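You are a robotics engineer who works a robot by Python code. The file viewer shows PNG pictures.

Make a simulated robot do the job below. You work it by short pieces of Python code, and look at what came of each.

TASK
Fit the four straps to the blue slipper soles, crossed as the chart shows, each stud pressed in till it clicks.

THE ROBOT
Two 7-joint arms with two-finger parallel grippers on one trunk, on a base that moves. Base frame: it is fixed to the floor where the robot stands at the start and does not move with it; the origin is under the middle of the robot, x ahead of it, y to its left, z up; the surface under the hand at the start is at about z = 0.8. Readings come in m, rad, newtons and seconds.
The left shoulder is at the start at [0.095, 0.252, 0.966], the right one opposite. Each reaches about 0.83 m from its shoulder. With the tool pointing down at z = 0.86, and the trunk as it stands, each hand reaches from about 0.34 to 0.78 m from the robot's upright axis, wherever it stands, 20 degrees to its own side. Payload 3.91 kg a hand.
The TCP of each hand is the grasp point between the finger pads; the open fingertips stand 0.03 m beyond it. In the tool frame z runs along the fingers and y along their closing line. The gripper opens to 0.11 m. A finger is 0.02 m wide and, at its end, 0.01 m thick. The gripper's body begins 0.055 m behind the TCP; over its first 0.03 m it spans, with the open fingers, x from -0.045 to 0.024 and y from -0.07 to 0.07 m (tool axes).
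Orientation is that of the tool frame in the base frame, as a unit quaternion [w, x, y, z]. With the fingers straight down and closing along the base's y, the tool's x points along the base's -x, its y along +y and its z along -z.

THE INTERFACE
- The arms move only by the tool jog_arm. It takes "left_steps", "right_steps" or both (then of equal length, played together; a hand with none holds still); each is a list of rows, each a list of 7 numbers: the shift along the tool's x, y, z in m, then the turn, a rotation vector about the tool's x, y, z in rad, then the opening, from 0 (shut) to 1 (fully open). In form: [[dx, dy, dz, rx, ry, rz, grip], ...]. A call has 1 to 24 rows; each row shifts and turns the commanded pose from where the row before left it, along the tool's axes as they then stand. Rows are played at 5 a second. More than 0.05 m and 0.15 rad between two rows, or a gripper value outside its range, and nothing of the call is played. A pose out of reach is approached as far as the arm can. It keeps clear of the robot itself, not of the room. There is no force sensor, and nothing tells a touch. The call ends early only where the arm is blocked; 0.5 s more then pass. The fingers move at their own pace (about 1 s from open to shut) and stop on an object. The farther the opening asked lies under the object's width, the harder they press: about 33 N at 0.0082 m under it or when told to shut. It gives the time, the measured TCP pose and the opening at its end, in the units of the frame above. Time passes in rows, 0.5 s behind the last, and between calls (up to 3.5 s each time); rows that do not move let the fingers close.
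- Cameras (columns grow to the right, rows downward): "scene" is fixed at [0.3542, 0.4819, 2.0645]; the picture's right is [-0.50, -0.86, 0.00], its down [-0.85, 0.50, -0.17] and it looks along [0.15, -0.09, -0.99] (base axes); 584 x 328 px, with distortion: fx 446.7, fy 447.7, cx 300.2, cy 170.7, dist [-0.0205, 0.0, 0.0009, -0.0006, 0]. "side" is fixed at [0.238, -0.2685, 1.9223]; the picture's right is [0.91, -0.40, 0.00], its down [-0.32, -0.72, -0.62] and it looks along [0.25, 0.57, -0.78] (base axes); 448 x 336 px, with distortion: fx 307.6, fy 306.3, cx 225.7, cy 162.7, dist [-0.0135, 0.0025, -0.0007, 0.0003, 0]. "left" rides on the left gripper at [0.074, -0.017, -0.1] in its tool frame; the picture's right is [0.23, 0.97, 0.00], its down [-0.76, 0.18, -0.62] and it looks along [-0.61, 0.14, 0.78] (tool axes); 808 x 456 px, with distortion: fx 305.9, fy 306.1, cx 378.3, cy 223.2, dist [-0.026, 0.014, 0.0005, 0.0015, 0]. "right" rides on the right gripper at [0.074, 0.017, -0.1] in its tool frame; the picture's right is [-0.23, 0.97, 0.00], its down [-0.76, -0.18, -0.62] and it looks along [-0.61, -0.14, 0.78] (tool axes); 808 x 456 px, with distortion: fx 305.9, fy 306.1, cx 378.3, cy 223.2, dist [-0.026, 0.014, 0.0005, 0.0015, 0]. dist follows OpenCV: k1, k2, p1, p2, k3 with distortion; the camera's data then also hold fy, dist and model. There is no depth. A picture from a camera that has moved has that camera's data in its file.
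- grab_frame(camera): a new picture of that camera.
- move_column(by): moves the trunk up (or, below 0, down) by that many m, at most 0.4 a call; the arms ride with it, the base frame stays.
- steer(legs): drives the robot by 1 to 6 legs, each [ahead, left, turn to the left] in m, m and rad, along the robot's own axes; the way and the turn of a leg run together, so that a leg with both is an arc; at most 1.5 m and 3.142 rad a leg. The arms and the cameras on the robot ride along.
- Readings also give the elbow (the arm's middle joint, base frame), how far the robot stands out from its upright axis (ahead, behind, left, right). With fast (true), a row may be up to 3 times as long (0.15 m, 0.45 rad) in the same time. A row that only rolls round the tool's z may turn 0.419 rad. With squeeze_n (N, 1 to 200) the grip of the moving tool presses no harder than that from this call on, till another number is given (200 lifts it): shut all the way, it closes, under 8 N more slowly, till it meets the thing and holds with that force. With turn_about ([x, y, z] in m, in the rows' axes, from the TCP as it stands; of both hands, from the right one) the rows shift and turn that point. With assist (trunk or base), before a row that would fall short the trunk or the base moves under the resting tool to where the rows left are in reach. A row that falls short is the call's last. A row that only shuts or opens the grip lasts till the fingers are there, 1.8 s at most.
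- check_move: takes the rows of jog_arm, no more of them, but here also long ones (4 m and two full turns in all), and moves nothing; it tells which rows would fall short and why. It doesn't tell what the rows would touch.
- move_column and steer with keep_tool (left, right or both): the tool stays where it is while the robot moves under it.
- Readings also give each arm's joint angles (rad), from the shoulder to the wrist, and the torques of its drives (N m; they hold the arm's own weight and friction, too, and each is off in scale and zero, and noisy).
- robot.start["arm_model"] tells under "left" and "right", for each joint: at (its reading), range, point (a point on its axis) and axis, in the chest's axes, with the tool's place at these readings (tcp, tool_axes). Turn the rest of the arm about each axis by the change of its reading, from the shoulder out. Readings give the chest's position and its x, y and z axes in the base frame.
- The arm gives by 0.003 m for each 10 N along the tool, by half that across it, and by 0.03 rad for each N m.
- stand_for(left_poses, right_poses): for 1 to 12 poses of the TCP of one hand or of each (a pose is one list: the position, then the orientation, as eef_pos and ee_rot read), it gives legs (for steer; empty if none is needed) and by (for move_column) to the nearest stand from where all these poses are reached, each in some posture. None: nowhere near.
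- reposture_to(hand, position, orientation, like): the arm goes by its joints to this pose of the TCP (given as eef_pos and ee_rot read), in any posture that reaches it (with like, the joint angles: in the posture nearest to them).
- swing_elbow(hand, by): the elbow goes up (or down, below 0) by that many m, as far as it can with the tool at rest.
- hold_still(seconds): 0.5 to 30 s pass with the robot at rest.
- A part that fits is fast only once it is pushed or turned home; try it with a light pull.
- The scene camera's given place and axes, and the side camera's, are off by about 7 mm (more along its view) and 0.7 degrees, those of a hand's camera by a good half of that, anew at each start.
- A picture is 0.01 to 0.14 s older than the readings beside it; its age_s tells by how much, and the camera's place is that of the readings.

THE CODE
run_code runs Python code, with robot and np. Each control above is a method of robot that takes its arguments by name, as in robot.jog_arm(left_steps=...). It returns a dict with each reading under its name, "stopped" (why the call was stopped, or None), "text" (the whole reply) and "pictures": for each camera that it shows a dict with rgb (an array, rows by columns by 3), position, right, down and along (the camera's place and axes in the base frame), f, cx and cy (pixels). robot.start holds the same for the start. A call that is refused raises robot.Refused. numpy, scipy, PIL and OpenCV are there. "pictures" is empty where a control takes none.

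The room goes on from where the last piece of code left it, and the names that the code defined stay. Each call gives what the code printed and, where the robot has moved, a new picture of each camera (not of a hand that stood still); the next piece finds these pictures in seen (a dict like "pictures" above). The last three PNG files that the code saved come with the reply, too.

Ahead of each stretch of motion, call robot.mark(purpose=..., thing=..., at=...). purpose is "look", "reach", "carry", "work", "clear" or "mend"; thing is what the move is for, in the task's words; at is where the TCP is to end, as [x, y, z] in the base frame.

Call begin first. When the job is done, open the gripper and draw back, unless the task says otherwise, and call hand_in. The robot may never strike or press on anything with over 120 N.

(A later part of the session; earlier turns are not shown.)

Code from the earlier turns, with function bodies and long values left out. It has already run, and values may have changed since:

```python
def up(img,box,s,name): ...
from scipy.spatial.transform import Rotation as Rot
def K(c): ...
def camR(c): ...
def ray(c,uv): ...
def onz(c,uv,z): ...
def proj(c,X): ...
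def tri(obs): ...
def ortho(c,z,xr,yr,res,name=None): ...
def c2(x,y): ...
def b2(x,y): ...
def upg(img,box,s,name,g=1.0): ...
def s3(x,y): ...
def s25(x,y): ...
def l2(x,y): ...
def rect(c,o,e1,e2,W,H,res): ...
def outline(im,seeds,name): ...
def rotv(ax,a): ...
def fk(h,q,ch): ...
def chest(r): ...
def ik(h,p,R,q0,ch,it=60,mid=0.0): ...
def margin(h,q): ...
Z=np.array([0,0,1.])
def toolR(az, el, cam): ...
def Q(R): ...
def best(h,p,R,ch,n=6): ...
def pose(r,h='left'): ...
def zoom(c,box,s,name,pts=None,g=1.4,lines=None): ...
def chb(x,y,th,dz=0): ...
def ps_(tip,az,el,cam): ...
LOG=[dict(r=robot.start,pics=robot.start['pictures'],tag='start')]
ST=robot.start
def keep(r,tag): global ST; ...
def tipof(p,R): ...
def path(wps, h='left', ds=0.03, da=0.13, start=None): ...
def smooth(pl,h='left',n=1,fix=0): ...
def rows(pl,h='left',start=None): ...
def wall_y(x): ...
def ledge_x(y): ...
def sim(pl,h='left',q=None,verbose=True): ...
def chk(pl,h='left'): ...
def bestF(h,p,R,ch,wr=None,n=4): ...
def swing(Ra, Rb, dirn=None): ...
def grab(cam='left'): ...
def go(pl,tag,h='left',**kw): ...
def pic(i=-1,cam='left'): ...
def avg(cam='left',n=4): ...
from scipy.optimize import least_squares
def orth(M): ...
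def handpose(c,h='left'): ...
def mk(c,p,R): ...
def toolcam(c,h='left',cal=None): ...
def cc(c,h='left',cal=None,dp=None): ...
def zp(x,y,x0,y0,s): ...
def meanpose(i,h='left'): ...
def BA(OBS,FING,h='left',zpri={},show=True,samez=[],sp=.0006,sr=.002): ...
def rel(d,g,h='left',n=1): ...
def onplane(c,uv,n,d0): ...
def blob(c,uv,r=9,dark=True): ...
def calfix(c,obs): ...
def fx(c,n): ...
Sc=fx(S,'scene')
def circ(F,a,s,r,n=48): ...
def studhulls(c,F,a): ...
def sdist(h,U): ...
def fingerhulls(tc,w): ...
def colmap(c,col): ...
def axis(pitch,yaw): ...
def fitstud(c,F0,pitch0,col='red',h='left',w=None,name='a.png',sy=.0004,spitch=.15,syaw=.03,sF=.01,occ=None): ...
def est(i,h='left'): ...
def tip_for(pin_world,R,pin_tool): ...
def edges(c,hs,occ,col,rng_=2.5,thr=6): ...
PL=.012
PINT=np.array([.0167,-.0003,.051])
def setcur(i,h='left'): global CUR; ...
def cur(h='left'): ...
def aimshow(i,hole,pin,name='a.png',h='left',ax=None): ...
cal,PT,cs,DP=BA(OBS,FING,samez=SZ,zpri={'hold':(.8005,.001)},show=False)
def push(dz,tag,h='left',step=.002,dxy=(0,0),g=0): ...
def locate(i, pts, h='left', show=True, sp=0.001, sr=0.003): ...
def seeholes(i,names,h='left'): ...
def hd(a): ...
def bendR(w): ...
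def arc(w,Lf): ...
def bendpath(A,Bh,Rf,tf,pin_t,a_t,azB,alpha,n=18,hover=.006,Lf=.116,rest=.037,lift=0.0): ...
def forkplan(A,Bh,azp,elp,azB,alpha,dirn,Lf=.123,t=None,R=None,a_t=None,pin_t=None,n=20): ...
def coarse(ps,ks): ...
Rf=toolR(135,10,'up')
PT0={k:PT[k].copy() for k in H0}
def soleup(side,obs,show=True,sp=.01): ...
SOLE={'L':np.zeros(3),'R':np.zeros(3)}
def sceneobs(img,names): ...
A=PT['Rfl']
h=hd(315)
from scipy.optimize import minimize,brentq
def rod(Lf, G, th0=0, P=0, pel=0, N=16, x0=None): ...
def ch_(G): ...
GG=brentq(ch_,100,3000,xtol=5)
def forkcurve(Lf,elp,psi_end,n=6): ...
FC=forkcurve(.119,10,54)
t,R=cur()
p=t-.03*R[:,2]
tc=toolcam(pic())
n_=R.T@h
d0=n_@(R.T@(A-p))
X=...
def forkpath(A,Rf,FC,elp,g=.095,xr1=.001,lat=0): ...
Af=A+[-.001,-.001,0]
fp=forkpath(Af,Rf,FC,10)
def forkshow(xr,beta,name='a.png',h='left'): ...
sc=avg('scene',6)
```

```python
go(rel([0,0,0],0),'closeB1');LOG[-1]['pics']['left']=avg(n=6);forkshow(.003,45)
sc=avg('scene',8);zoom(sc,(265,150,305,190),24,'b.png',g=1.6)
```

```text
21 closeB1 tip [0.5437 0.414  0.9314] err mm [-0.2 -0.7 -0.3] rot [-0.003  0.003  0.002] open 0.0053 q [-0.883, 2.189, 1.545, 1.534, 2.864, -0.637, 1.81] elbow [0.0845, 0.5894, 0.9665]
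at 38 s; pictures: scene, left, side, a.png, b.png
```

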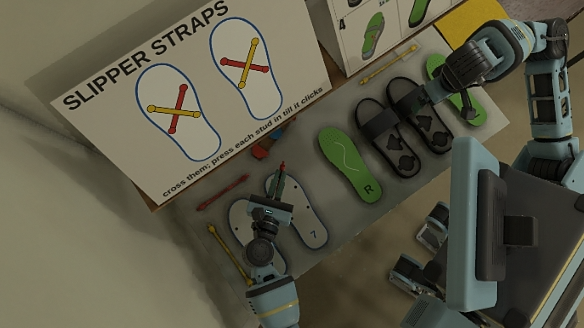

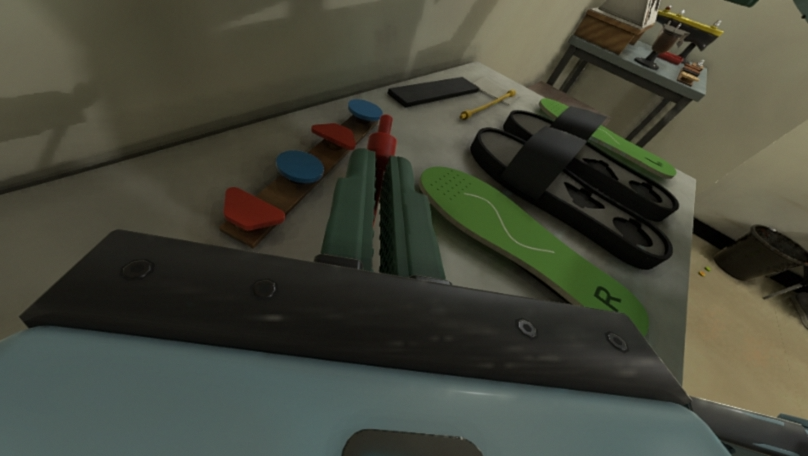

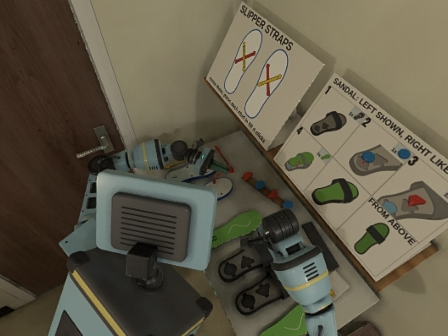

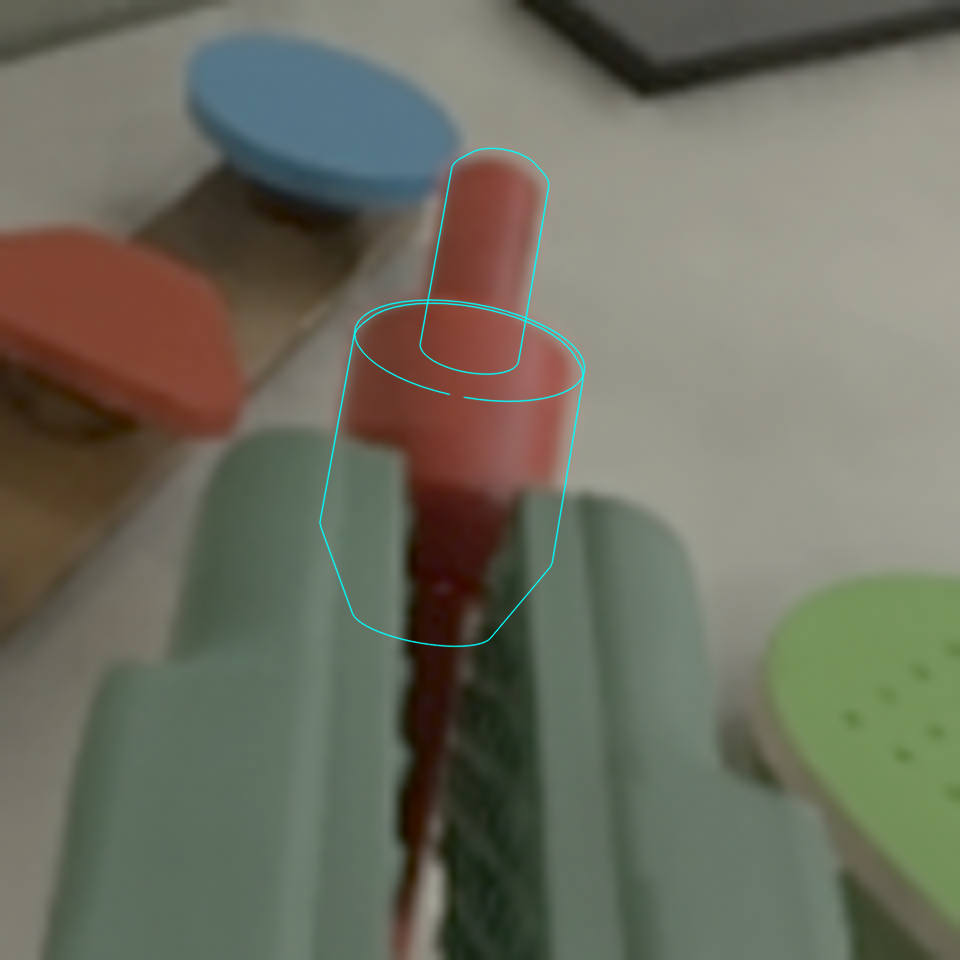

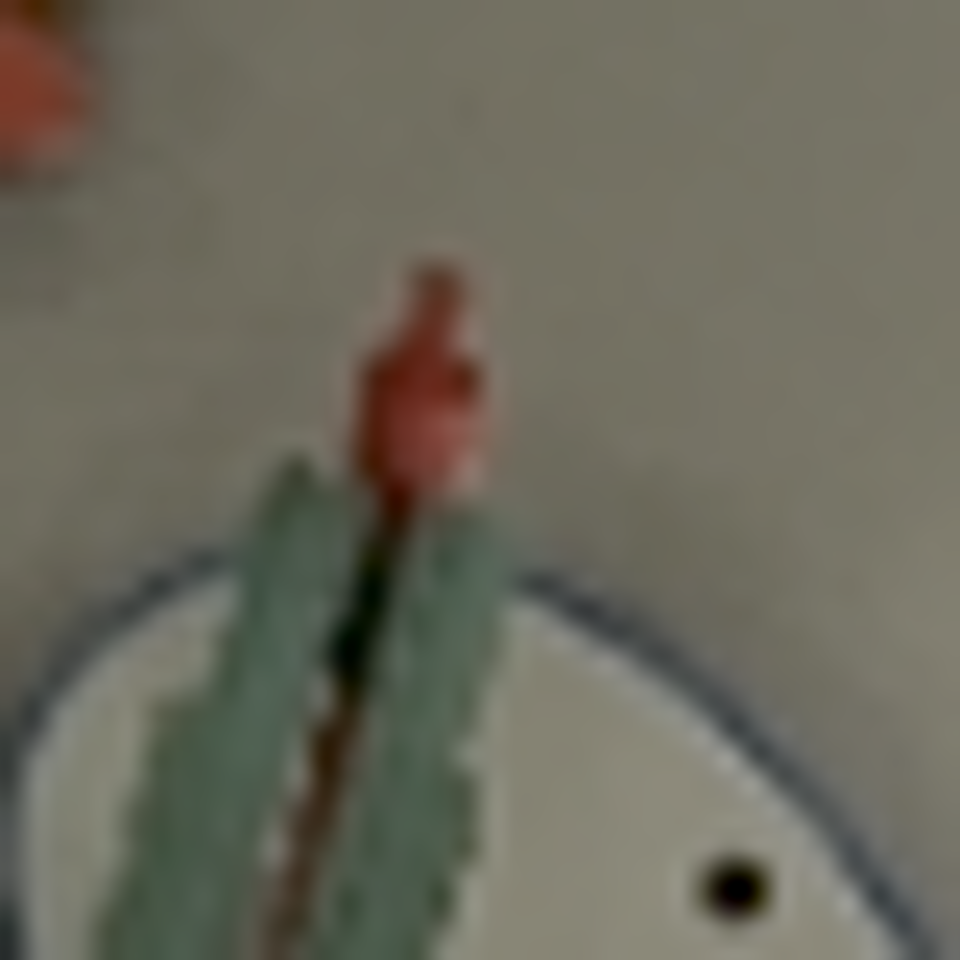

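```python
for i in (12,13,14): p,R=est(i);print('pin-hole',p+R@PINT-PT0['Rfl'])
def pinfit(i,uv_end,beta,h='left',dz=-.0003):
    # uv_end: pixel of the pin outline's apex; the collar's rim rests on the fingertips
    tc=toolcam(pic(i,h),h);b=np.radians(beta);z=.030+.0062*np.sin(b)+.024*np.cos(b)+dz;a=axis(b,0);uv=np.array(uv_end,float)
    for _ in range(3):
        X=onplane(tc,uv,Z,z);hs=studhulls(tc,X-PL*a,a)[0];u0=proj(tc,X)[0];d=u0-proj(tc,X-PL*a)[0];d/=np.linalg.norm(d)
        uv=np.array(uv_end)-d*((hs-u0)@d).max()
    return X,a
def showpin(i,X,a,name='a.png',h='left',extra=None):
    c=pic(i,h);tc=toolcam(c,h);u=proj(tc,X)[0]
    zoom(c,(u[0]-45,u[1]-40,u[0]+45,u[1]+50),11,name,g=1.6,lines=[np.vstack([q,q[:1]]) for q in studhulls(tc,X-PL*a,a)],pts=extra);return int(u[0]-45),int(u[1]-40)
print(pinfit(10,zp(527,472,320,60,8),45))
PB,aB=pinfit(21,zp(492,158,325,95,8),42);print(PB);showpin(21,PB,aB)
t,R=cur();p=t-.03*R[:,2];print(proj(Sc,p+R@PB),zp(440,268,265,150,24))
soleup('R',sceneobs(sc,['Rfr','Rrr']))
pb=bendpath(PT['Rfl'],PT['Rrr'],R,t,PB,aB,140,20,n=22,hover=.008,Lf=.119-.010,rest=.039);sim(pb);chk(pb)
for x in pb[::3]:print(x[0],x[0]-.03*x[1][:,2]+x[1]@PB)
```

```text
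pin-hole [ 0.0008 -0.0001 -0.0033]
pin-hole [ 0.0011  0.0001 -0.0074]
pin-hole [ 0.0006  0.0001 -0.0118]
(array([ 0.0169, -0.0003,  0.0511]), array([0.7071, 0.    , 0.7071]))
[ 0.0187 -0.0005  0.0517]
[[283.2461 160.564 ]] (282.8541666666667, 160.6875)
sole R [0.0023 0.0022 0.0024] [ 0.2  0.4 -0.2 -0.4]
twist deg 4 offsets [ 0.0055 -0.0071 -0.0007] [-0.002  -0.0024  0.0143]
n 22 err 0.0000 margin 0.02 ledge 0.184 wall 0.087 bodyz 0.852 camz 0.903 q [-0.78  2.14  1.52  1.7   2.26 -1.09 -0.43] elbow [0.06 0.59 0.99]
every row is in reach
[0.537  0.4107 0.9334] [0.5523 0.392  0.9488]
[0.5154 0.4003 0.9345] [0.5224 0.377  0.9496]
[0.4942 0.392  0.9292] [0.493  0.3657 0.9405]
[0.4751 0.3868 0.9184] [0.4672 0.3597 0.9228]
[0.4598 0.3852 0.9034] [0.4476 0.3596 0.8992]
[0.4491 0.3873 0.8862] [0.4359 0.3657 0.8728]
[0.4435 0.393  0.8687] [0.4325 0.3774 0.8473]
[0.443  0.4016 0.8528] [0.4368 0.3934 0.826 ]
at 38 s; pictures: scene, side, a.png
```

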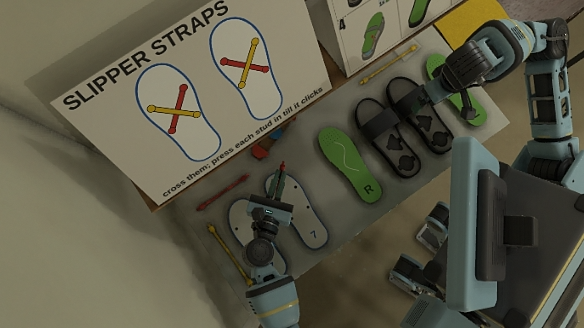

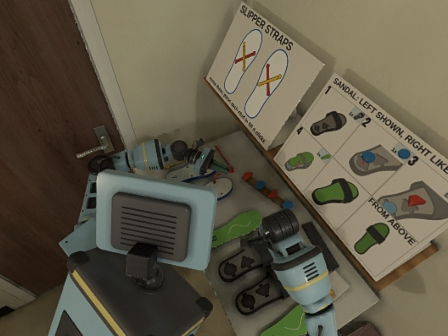

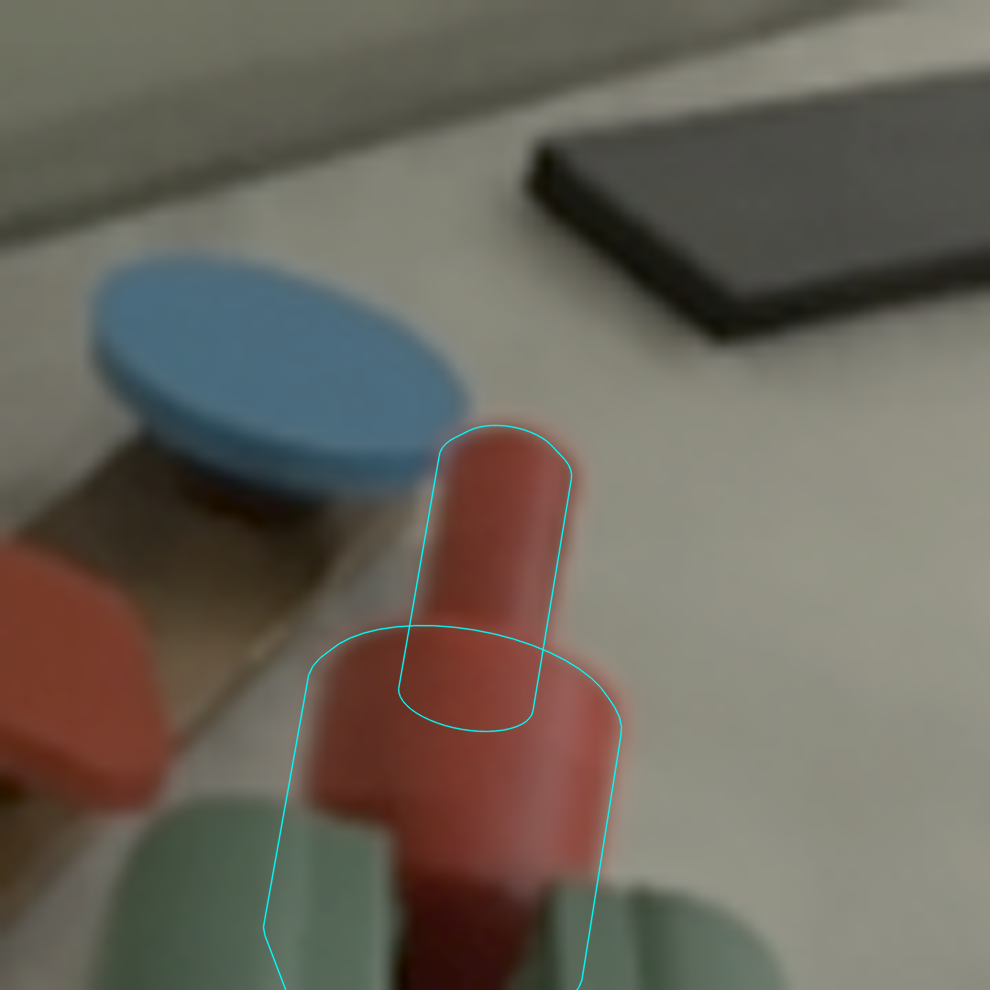

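```python
robot.mark(purpose='carry',thing='second stud of the red strap to the right sole, rear outer hole',at=list(pb[-1][0]-.03*pb[-1][1][:,2]))
go(pb,'bend1');LOG[-1]['pics']['left']=avg(n=6);i=len(LOG)-1
showpin(i,PB,aB,extra=proj(cc(pic(),'left',None,meanpose(i)),[PT['Rrr']]))
sc=avg('scene',6);zoom(sc,(240,150,350,260),9,'b.png',g=1.6);print(ST['left_joint torques'])
```

```text
22 bend1 tip [0.4428 0.402  0.852 ] err mm [-0.2  0.4 -0.7] rot [ 0.001 -0.008 -0.001] open 0.0053 q [-0.845, 2.131, 1.593, 1.698, 2.22, -1.101, -0.417] elbow [0.0644, 0.5924, 0.9789]
[16.45, 0.48, 8.96, -0.41, 0.64, 0.37, -0.1]
at 42 s; pictures: scene, left, side, a.png, b.png
```

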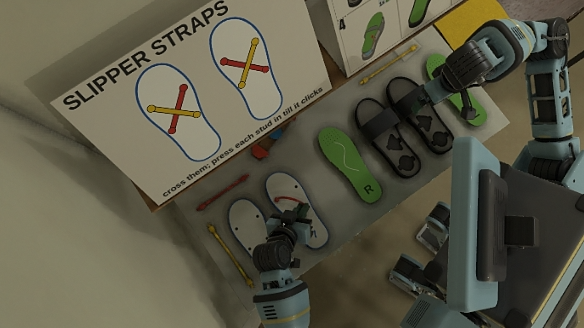

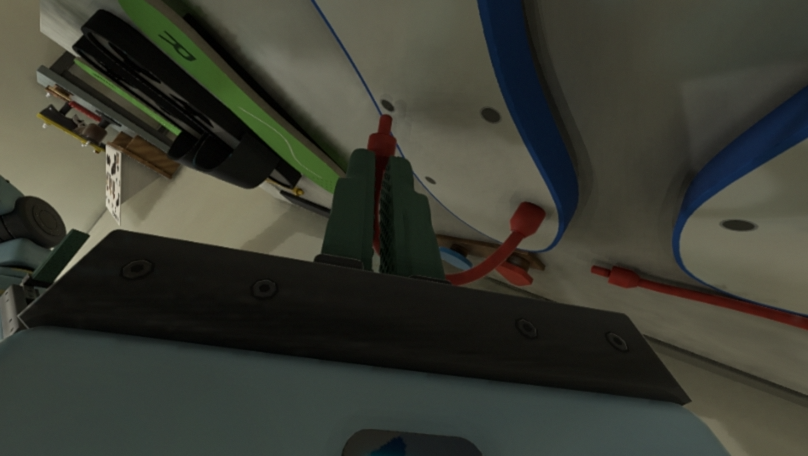

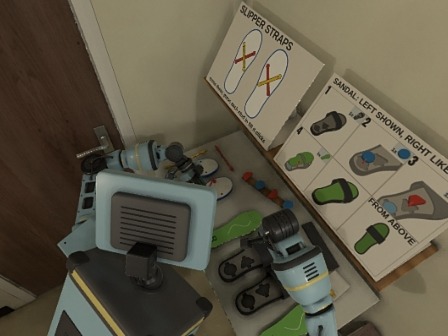

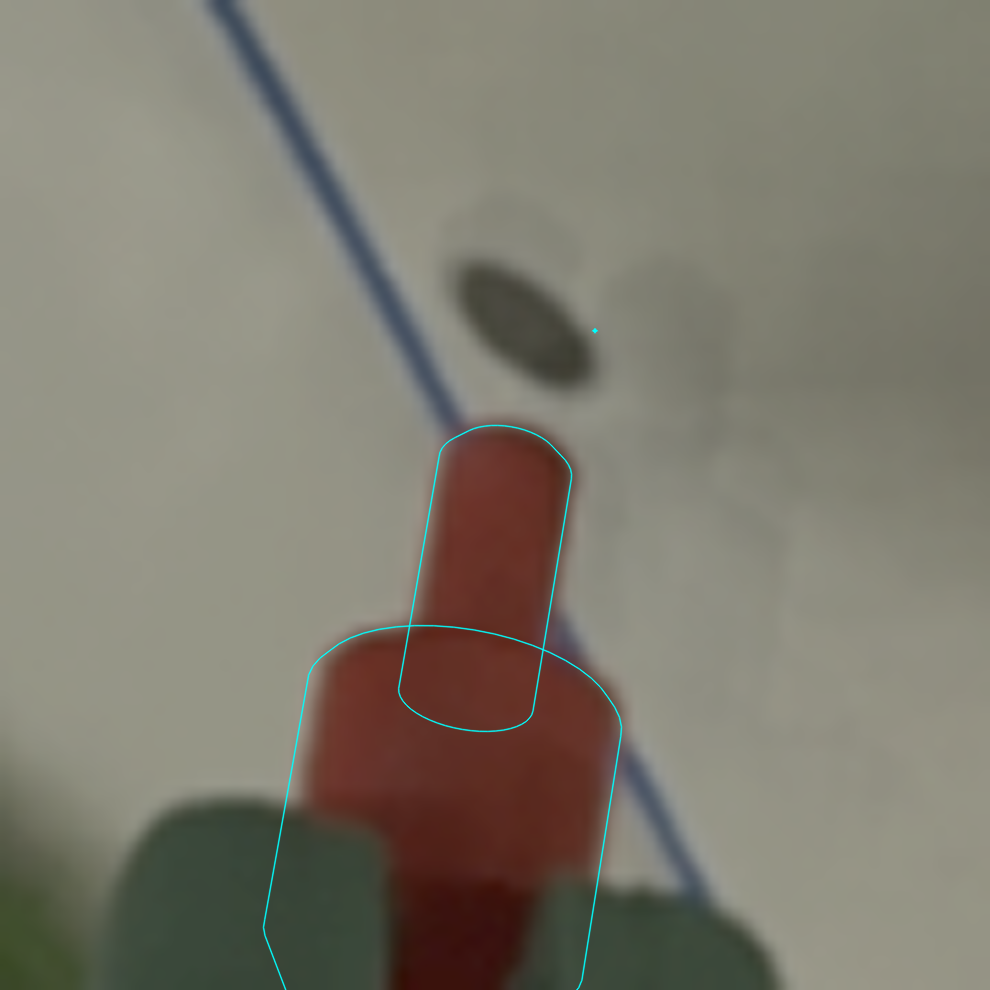

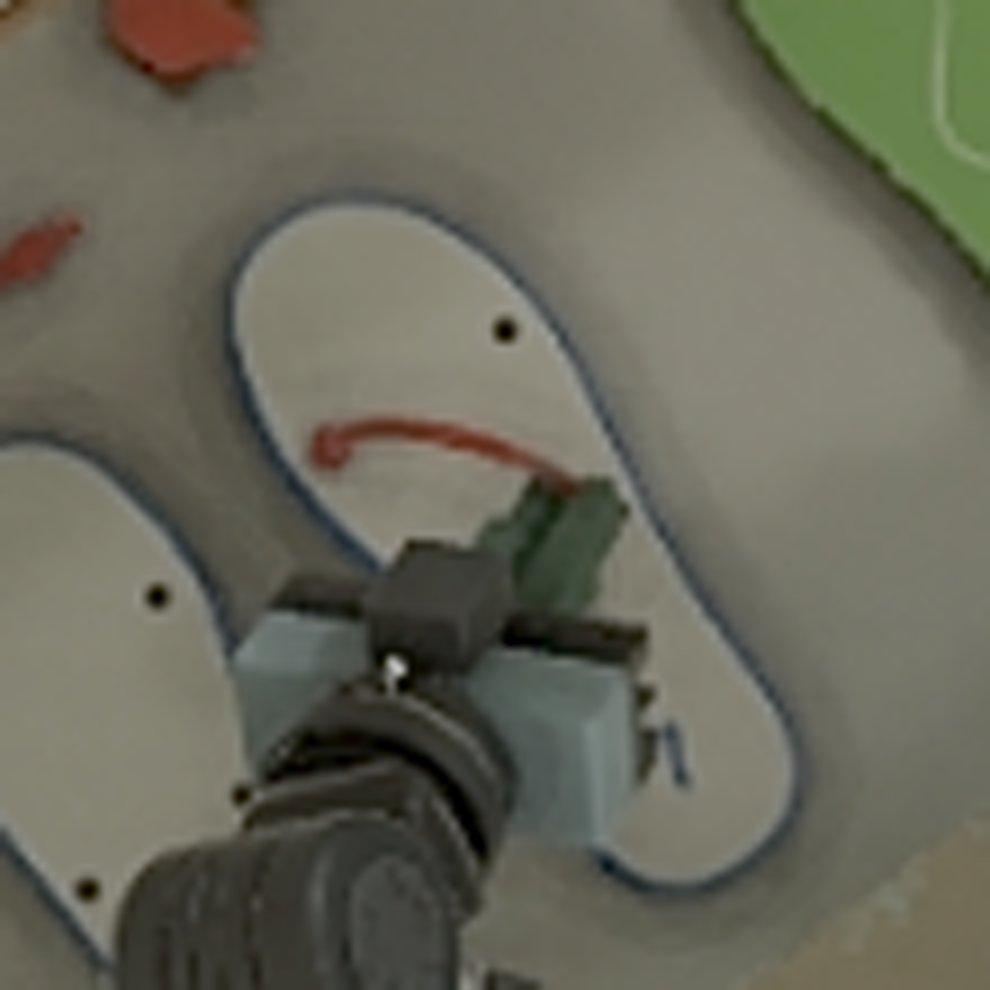

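```python
def relloc(i,side,obs,static=[],h='left',scobs=[],sp=.0008,sr=.0025,tilt=1e-4,show=True):
    # joint fit of the hand's pose and the sole's pose; obs: (hole,uv,sigma[,dz]); static: (X,uv,sigma)
    ks=[k for k in PT0 if k[0]==side];c0=np.mean([PT0[k] for k in ks],0);mp=meanpose(i,h);c=pic(i,h)
    tr=lambda x,k,dz=0:c0+Rot.from_rotvec([x[3],x[4],x[2]]).as_matrix()@(PT0[k]+[0,0,dz]-c0)+[x[0],x[1],x[5]]
    x0=np.r_[SOLE[side],0,0,0,np.zeros(6)]
    def f(x):
        cam=cc(c,h,None,mp+x[6:])
        r=[(x-x0)/[.01,.01,.1,tilt,tilt,tilt*.04,sp,sp,sp,sr,sr,sr]]
        r+=[(proj(cam,tr(x,o[0],o[3] if len(o)>3 else 0))[0]-o[1])/o[2] for o in obs]+[(proj(cam,X)[0]-uv)/s for X,uv,s in static]+[(proj(cs_,tr(x,k))[0]-uv)/s for cs_,k,uv,s in scobs]
        return np.concatenate(r)
    s=least_squares(f,x0,x_scale=1e-3,loss='soft_l1',f_scale=2);x=s.x;SOLE[side]=x[:3];DP[i]=mp+x[6:]
    for k in ks: PT[k]=tr(x,k)
    if i==len(LOG)-1: setcur(i,h)
    if show: print('sole',x[:6],'hand',np.round(x[6:]*1e3,1),'res',np.round(s.fun[12:],1))
    return est(i,h)
ob=[('Rrr',blob(pic(i),(387.5,105),10),.3),('Rrl',blob(pic(i),(490,115),15),.3),('Rfr',blob(pic(i),(431,180),8),.4)]
stt=[(PT['Lfr'],blob(pic(i),(738,225),24),.5)]
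print(ob)
p,R=relloc(i,'R',ob,stt,scobs=sceneobs(sc,['Rfr']),tilt=.03);print(p+R@PB-PT['Rrr'],R@aB)
p,R=relloc(i,'R',ob,stt,scobs=sceneobs(sc,['Rfr']));print(p+R@PB-PT['Rrr'],R@aB)
```

```text
[('Rrr', (np.float64(387.2936224195594), np.float64(105.20136085803252)), 0.3), ('Rrl', (np.float64(490.2336487383798), np.float64(114.79088645418327)), 0.3), ('Rfr', (np.float64(430.0510635571502), np.float64(179.92151460789339)), 0.4)]
sole [ 0.0025 -0.0004 -0.0039  0.0906 -0.0016  0.0036] hand [ 1.1  0.4 -0.4  0.3 -0.4  0.1] res [ 0.3  0.5 -0.  -0.3 -0.  -0.3 -0.1  0.1  0.9  0. ]
[0.0006 0.0025 0.0066] [-0.2146 -0.2582 -0.9419]
sole [ 0.0065 -0.0035 -0.0055  0.      0.      0.    ] hand [ 0.3  0.6  0.  -4.2 -3.9 -0.9] res [  0.1  13.9   1.2 -14.3  -2.3   0.7  -0.5   0.4   2.5  -8.6]
[-0.004   0.0057  0.0079] [-0.2115 -0.2623 -0.9415]
at 42 s; pictures: none, as the robot has not moved
```

```python
def solepose(i,side,names,h='left',static=[],scn=None,tilt=.05,rad={},show=True,extra=[]):
    c=cc(pic(i,h),h,None,meanpose(i,h));ob=list(extra)
    for k in names:
        u=proj(c,PT[k])[0];d=(PT[k]-c['position'])@c['along'];r=rad.get(k,int(.004*306/d*(1+((u[0]-378)/306)**2)**.5*1.3+2))
        ob.append((k,blob(pic(i,h),u,r),.35))
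    return relloc(i,side,ob,static,h,scobs=scn or [],tilt=tilt,show=show)
p,R=relloc(i,'R',ob,stt,scobs=sceneobs(sc,['Rfr']),tilt=.05,show=False)
t,R=cur();robot.mark(purpose='work',thing='second stud of the red strap into the right sole, rear outer hole',at=list(t-.03*R[:,2]+[0,0,-.02]))
go(rel([-.0002,-.002,-.0046],0,n=2),'aimB1');LOG[-1]['pics']['left']=avg(n=6);i=len(LOG)-1
x0,y0=showpin(i,PB,aB,extra=proj(cc(pic(),'left',None,meanpose(i)),[PT['Rrr']]));print(x0,y0)
```

```text
23 aimB1 tip [0.4421 0.4012 0.8459] err mm [-1.   1.4 -1.7] rot [-0.004  0.004  0.   ] open 0.0053 q [-0.852, 2.133, 1.59, 1.703, 2.218, -1.091, -0.417] elbow [0.0642, 0.5955, 0.9804]
340 76
at 43 s; pictures: scene, left, side, a.png
```

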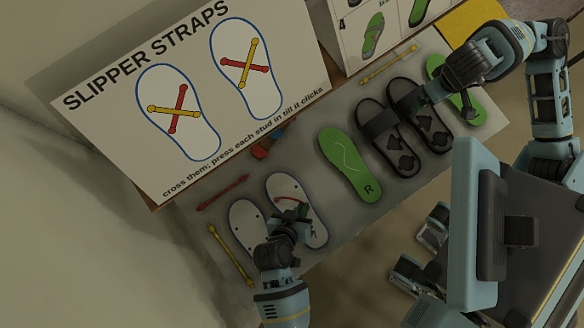

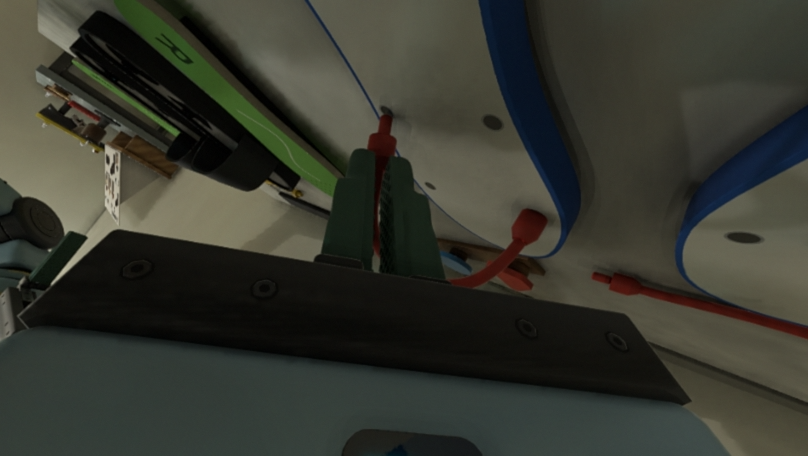

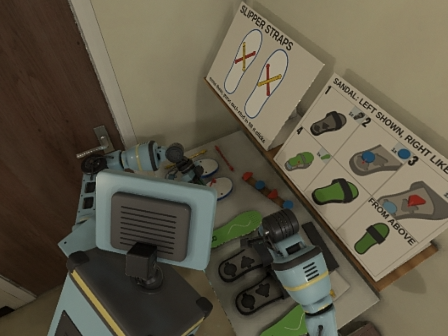

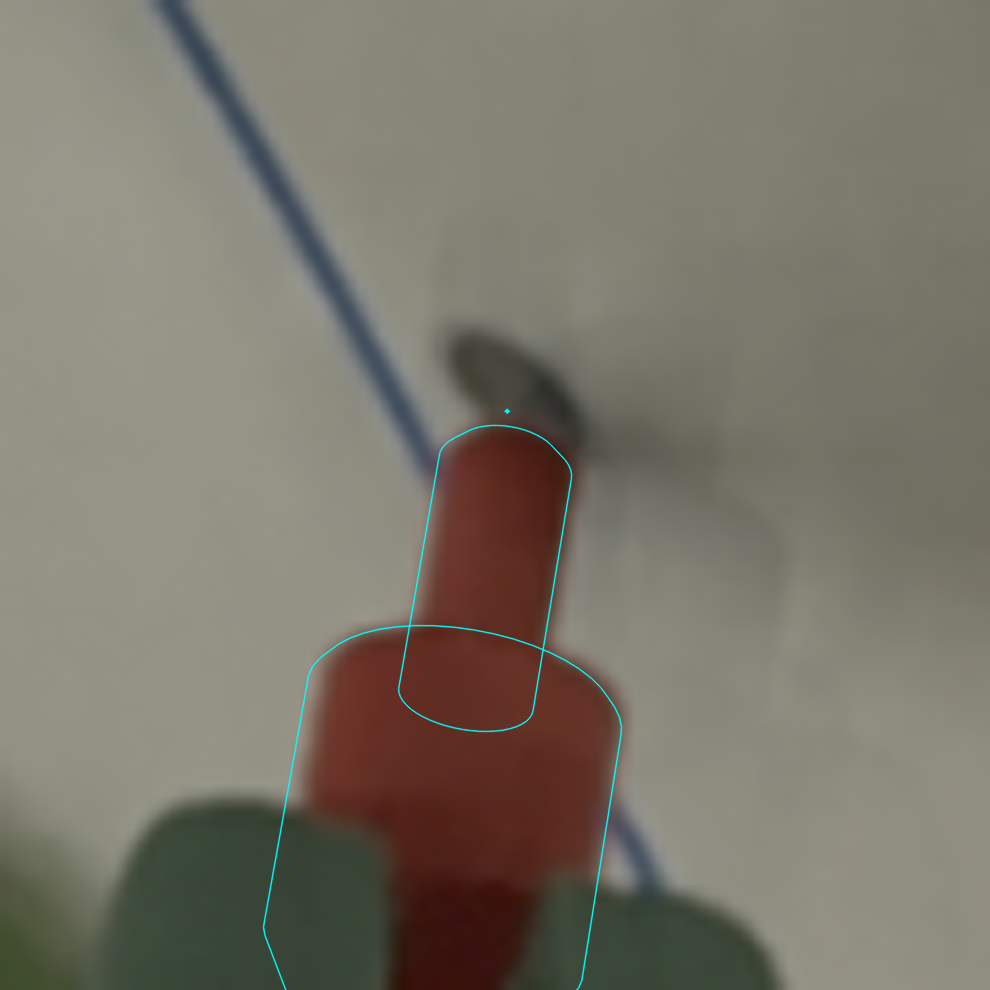

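```python
ob=[('Rrr',zp(514,392,x0,y0,11),.35),('Rrl',blob(pic(i),(492,122),15),.3),('Rfr',blob(pic(i),(431,186),8),.4)]
stt=[(PT['Lfr'],blob(pic(i),(743,237),24),.5)];sc=avg('scene',6)
p,R=relloc(i,'R',ob,stt,scobs=sceneobs(sc,['Rfr']),tilt=.05);print(p+R@PB-PT['Rrr'],R@aB)
```

```text
sole [ 0.0026  0.0002 -0.0047  0.0784 -0.      0.0033] hand [ 1.3 -0.5  0.  -0.  -0.6 -0.5] res [ 0.4  0.4 -0.1 -0.2 -0.1 -0.2 -0.2  0.1  0.5  0.3]
[0.0013 0.0002 0.0022] [-0.2174 -0.2625 -0.9401]
at 43 s; pictures: none, as the robot has not moved
```

```python
def pinmoves(steps,pin_t,a_t,h='left',g=0):
    # steps: (pin shift xyz, share of the present tilt removed)
    t,R=cur(h);P=t-.03*R[:,2]+R@pin_t;a=R@a_t;ax=np.cross(a,-Z);ang=np.arcsin(np.linalg.norm(ax));ax/=np.linalg.norm(ax);out=[]
    for d,s in steps:
        R1=rotv(ax,ang*s)@R;out.append((tip_for(P+d,R1,pin_t),R1,g))
    return out
pl=pinmoves([([-.001,-.0002,-.002],0),([-.0014,-.0006,-.004],0),([-.0015,-.0007,-.006],.08),([-.0015,-.0007,-.008],.2)],PB,aB)
go(pl,'inB1');LOG[-1]['pics']['left']=avg(n=6);i=len(LOG)-1;print(ST['left_joint torques'])
x0,y0=showpin(i,PB,aB,extra=proj(cc(pic(),'left',None,meanpose(i)),[PT['Rrr']]))
```

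```text
24 inB1 tip [0.4403 0.3983 0.8431] err mm [-1.2  0.3  2.7] rot [-0.    -0.    -0.001] open 0.0053 q [-0.841, 2.11, 1.574, 1.763, 2.155, -1.044, -0.408] elbow [0.058, 0.5943, 0.9793]
[13.88, 0.6, 6.43, 1.31, 0.44, -0.36, -0.18]
at 44 s; pictures: scene, left, side, a.png
```

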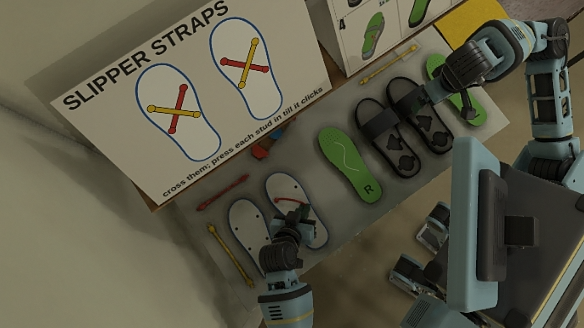

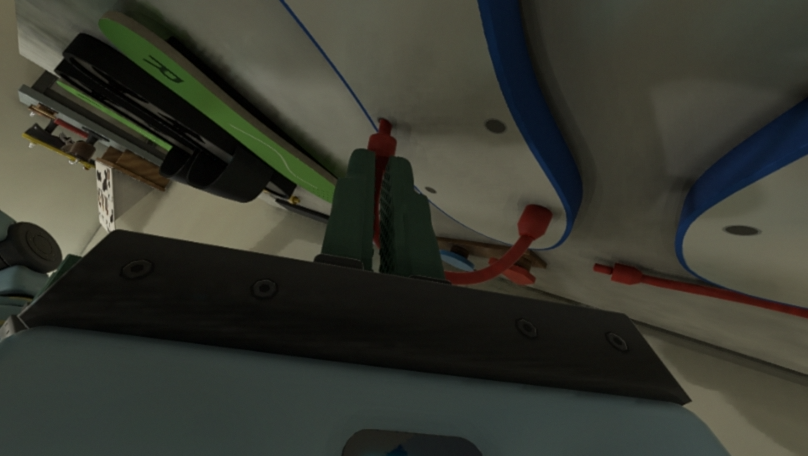

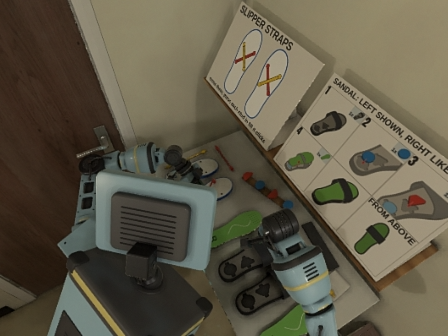

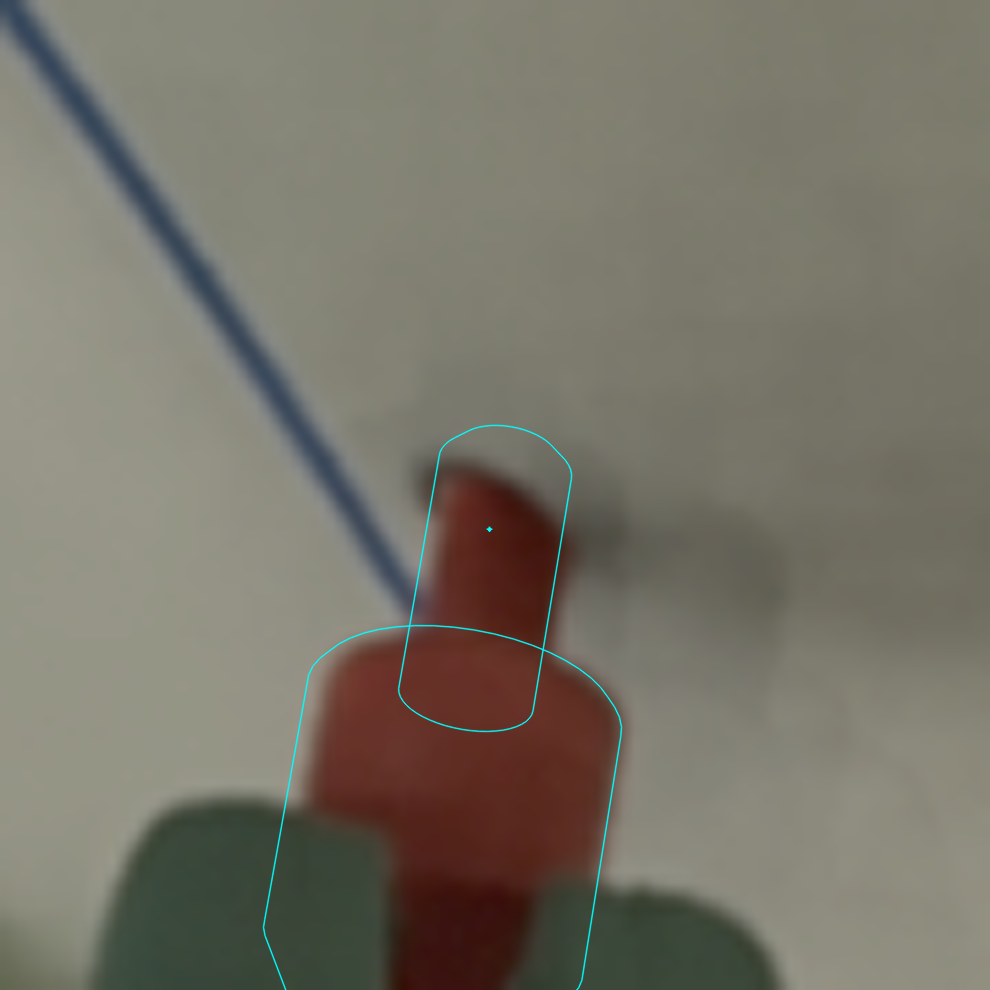

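```python
pl=pinmoves([([.0001*k,.00012*k,-.0016*k],k/5) for k in range(1,6)],PB,aB);sim(pl)
go(pl,'inB1b');LOG[-1]['pics']['left']=avg(n=6);i=len(LOG)-1;print(ST['left_joint torques'])
x0,y0=showpin(i,PB,aB,extra=proj(cc(pic(),'left',None,meanpose(i)),[PT['Rrr']]))
```

```text
n 5 err 0.0000 margin 0.35 ledge 0.216 wall 0.081 bodyz 0.872 camz 0.884 q [-0.68  2.06  1.39  1.97  1.9  -0.84 -0.33] elbow [0.03 0.6  1.  ]
25 inB1b tip [0.4341 0.3928 0.8388] err mm [-1.5 -0.6  2.2] rot [-0.006 -0.005  0.004] open 0.0053 q [-0.778, 2.047, 1.513, 1.972, 1.859, -0.888, -0.305] elbow [0.0344, 0.5968, 0.9893]
[8.94, 1.42, 3.35, 0.98, 0.15, -0.9, -0.26]
at 46 s; pictures: scene, left, side, a.png
```

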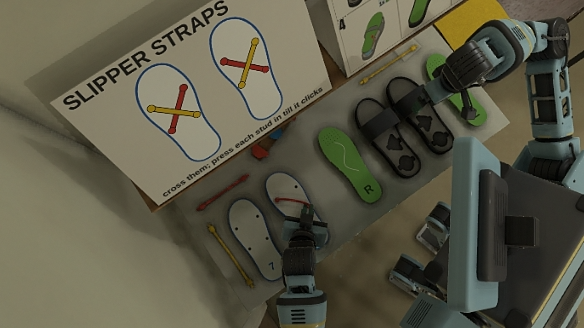

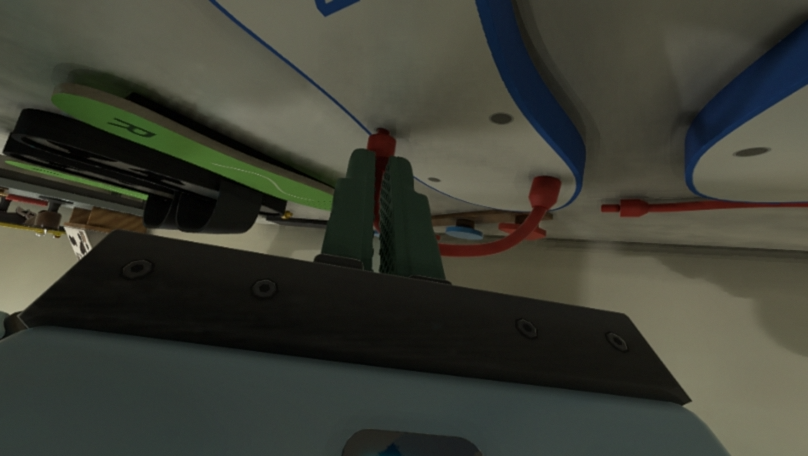

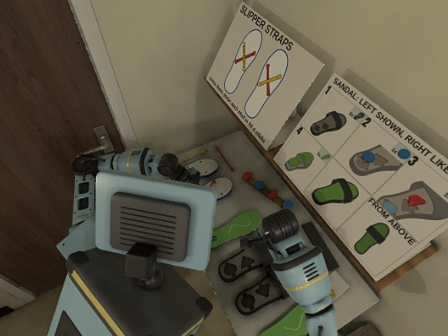

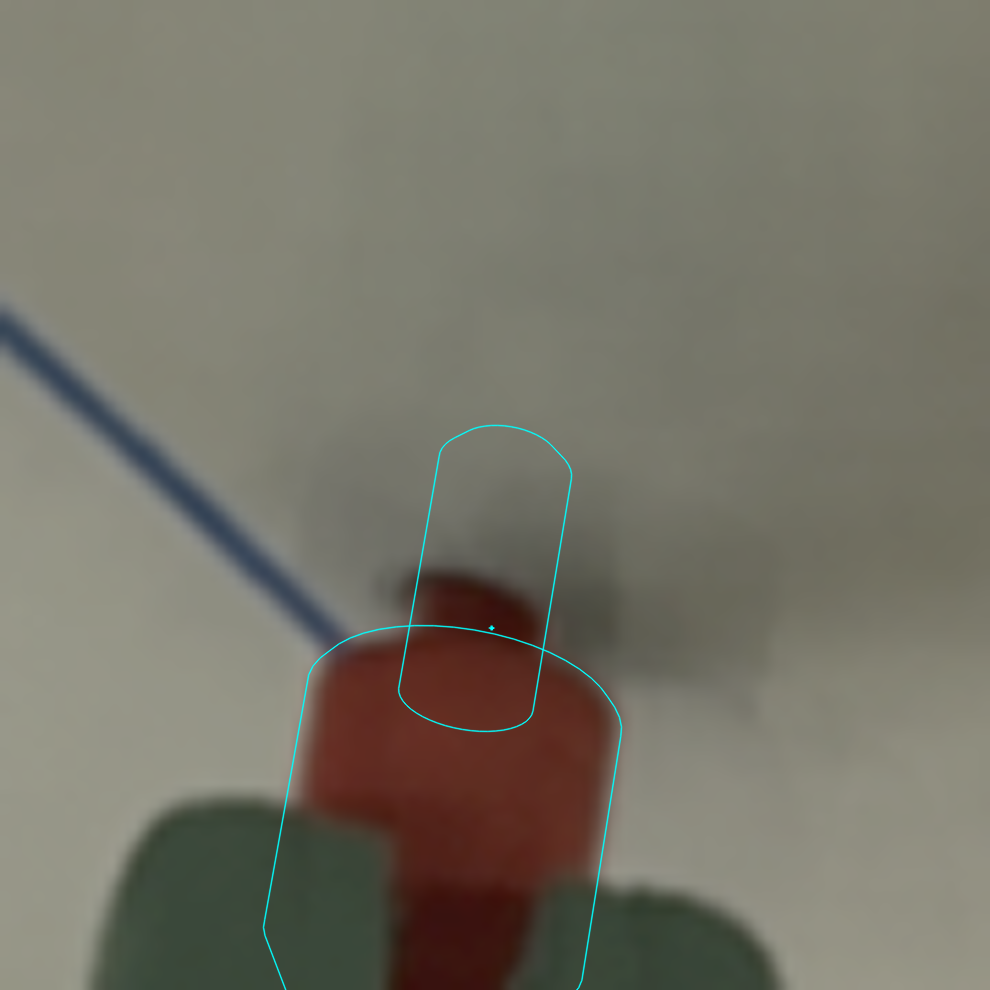

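```python
push(.013,'pressB1',step=.0026);i=len(LOG)-1
x0,y0=showpin(i,PB,aB,extra=proj(cc(pic(),'left',None,meanpose(i)),[PT['Rrr']]))
p,R=solepose(i,'R',['Rrl','Rfr'],extra=[('Rrr',proj(toolcam(pic()),PB-PL*aB)[0],2)],tilt=.03);print(p+R@PB-PT['Rrr'],R@aB)
```

```text
26 pressB1 tip [0.4345 0.3948 0.8331] err mm [-1.1  2.3  6.8] rot [-0.006 -0.015 -0.001] open 0.0055 q [-0.792, 2.037, 1.504, 1.976, 1.857, -0.86, -0.323] elbow [0.0299, 0.5984, 0.9839]
torques [3.24, 2.1, -2.26, 1.49, -0.58, -2.28, -0.26]
sole [ 0.0018  0.0014 -0.0031  0.0082 -0.0117  0.0001] hand [ 0.  -0.  -0.  -0.1  0.1 -0. ] res [ 0.1  0.4  0.  -0.  -0.  -0.1]
[-0.0008  0.0003 -0.0119] [ 0.0197 -0.0134 -0.9997]
at 47 s; pictures: scene, left, side, a.png
```

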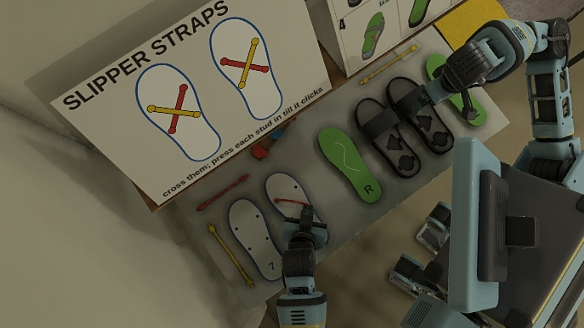

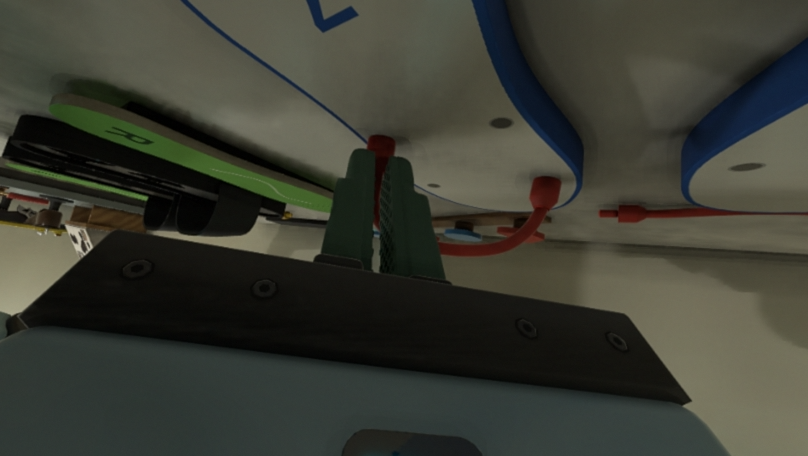

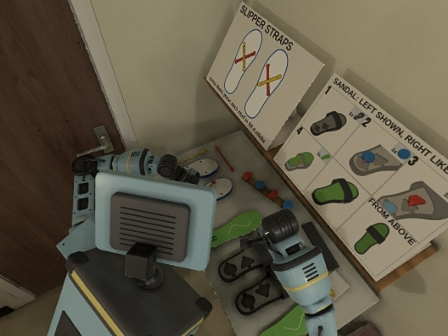

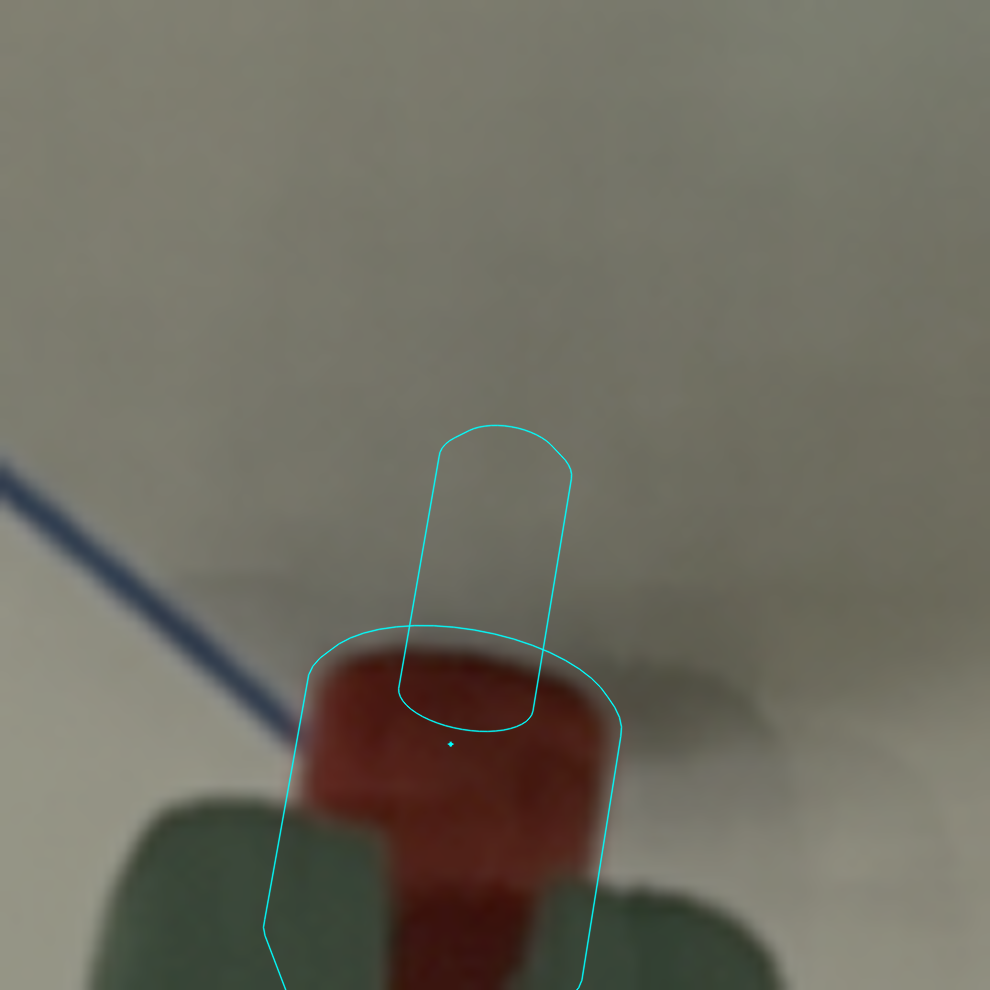

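```python
push(-.0185,'pullB1',step=.005);i=len(LOG)-1
x0,y0=showpin(i,PB,aB,extra=proj(cc(pic(),'left',None,meanpose(i)),[PT['Rrr']]))
```

```text
27 pullB1 tip [0.4354 0.3904 0.8373] err mm [  0.8  -3.8 -15.4] rot [ 0.016  0.025 -0.004] open 0.005 q [-0.763, 2.054, 1.497, 1.972, 1.859, -0.895, -0.3] elbow [0.0321, 0.598, 0.9947]
torques [15.77, 1.4, 9.2, -0.88, 0.07, 0.77, -0.09]
at 48 s; pictures: scene, left, side, a.png
```

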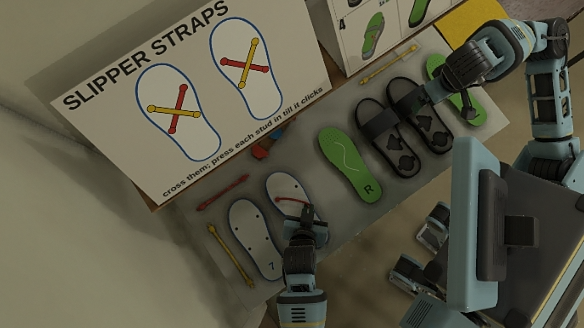

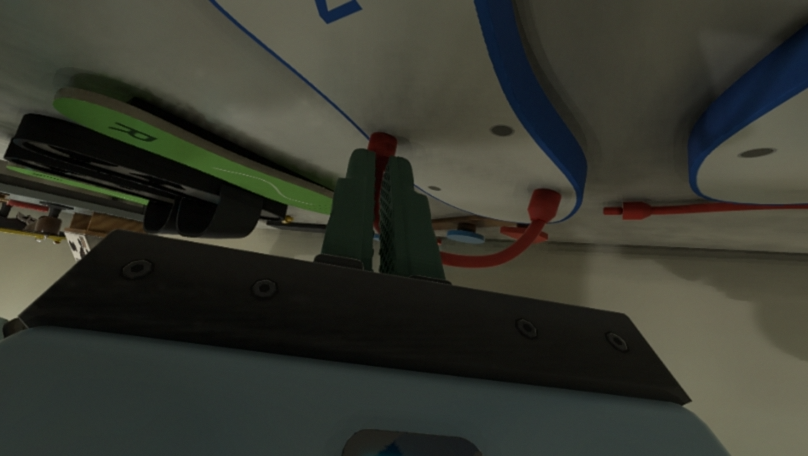

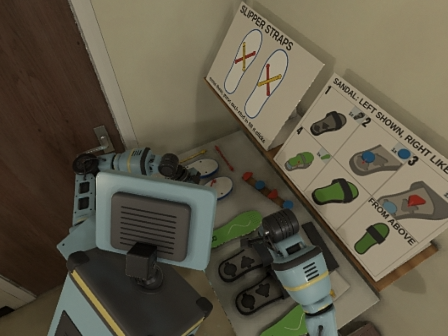

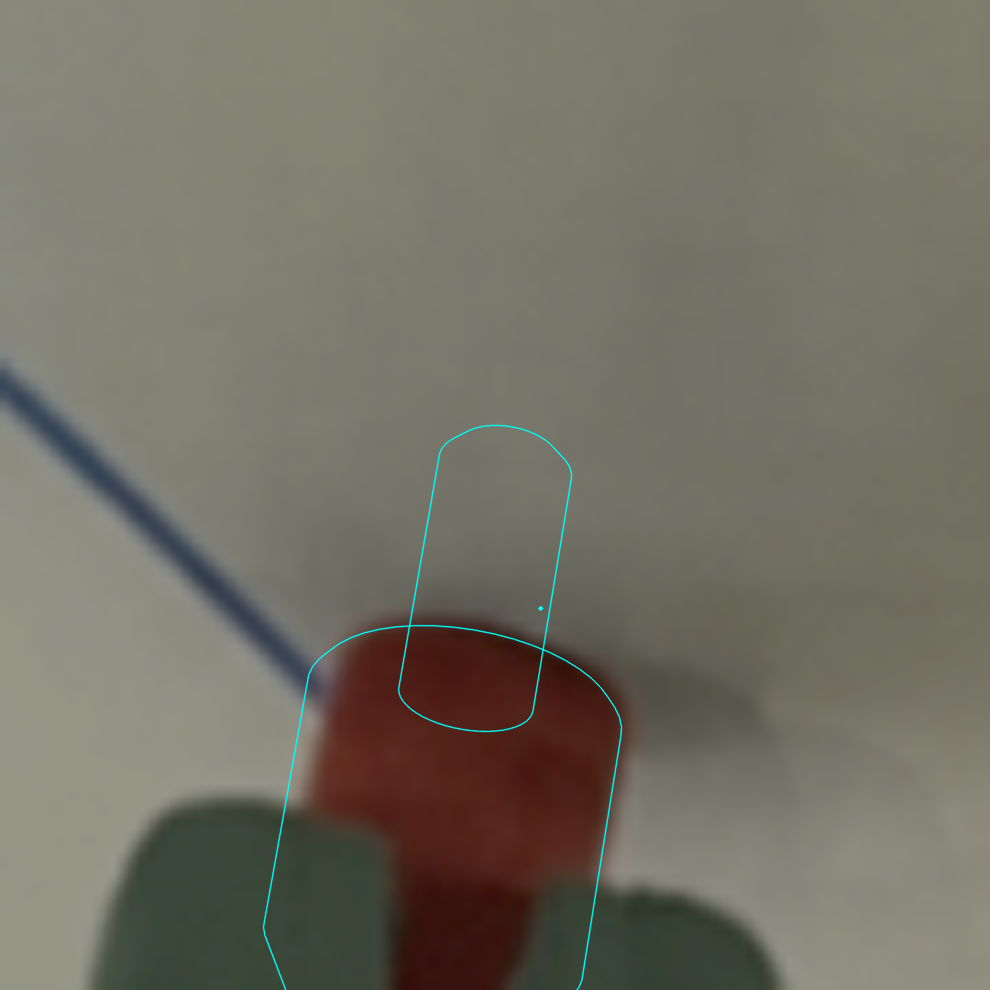

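```python
t,R=cur();hh=R[:,2]*[1,1,0];hh/=np.linalg.norm(hh)
robot.mark(purpose='clear',thing='red strap on the right sole',at=list(t-.03*R[:,2]-.035*hh+[0,0,.03]))
t1=t+[0,0,-.004]
pl=[(t1,R,0),(t1,R,.17)]+[(t1-.012*hh+[0,0,.002],R,.17),(t1-.025*hh+[0,0,.014],R,.2),(t1-.035*hh+[0,0,.035],R,.25)]
go(pl,'relB1');LOG[-1]['pics']['left']=avg(n=4)
sc=avg('scene',6);zoom(sc,(190,150,350,290),7,'b.png',g=1.6);zoom(pic(),(280,40,640,280),3,'a.png',g=1.7)
```

```text
28 relB1 tip [0.4084 0.4148 0.869 ] err mm [-0.8  1.7 -0.3] rot [ 0.  0. -0.] open 0.0273 q [-0.745, 1.963, 1.569, 1.991, 1.93, -0.993, -0.353] elbow [0.0055, 0.6006, 0.9929]
at 50 s; pictures: scene, left, side, b.png, a.png
```

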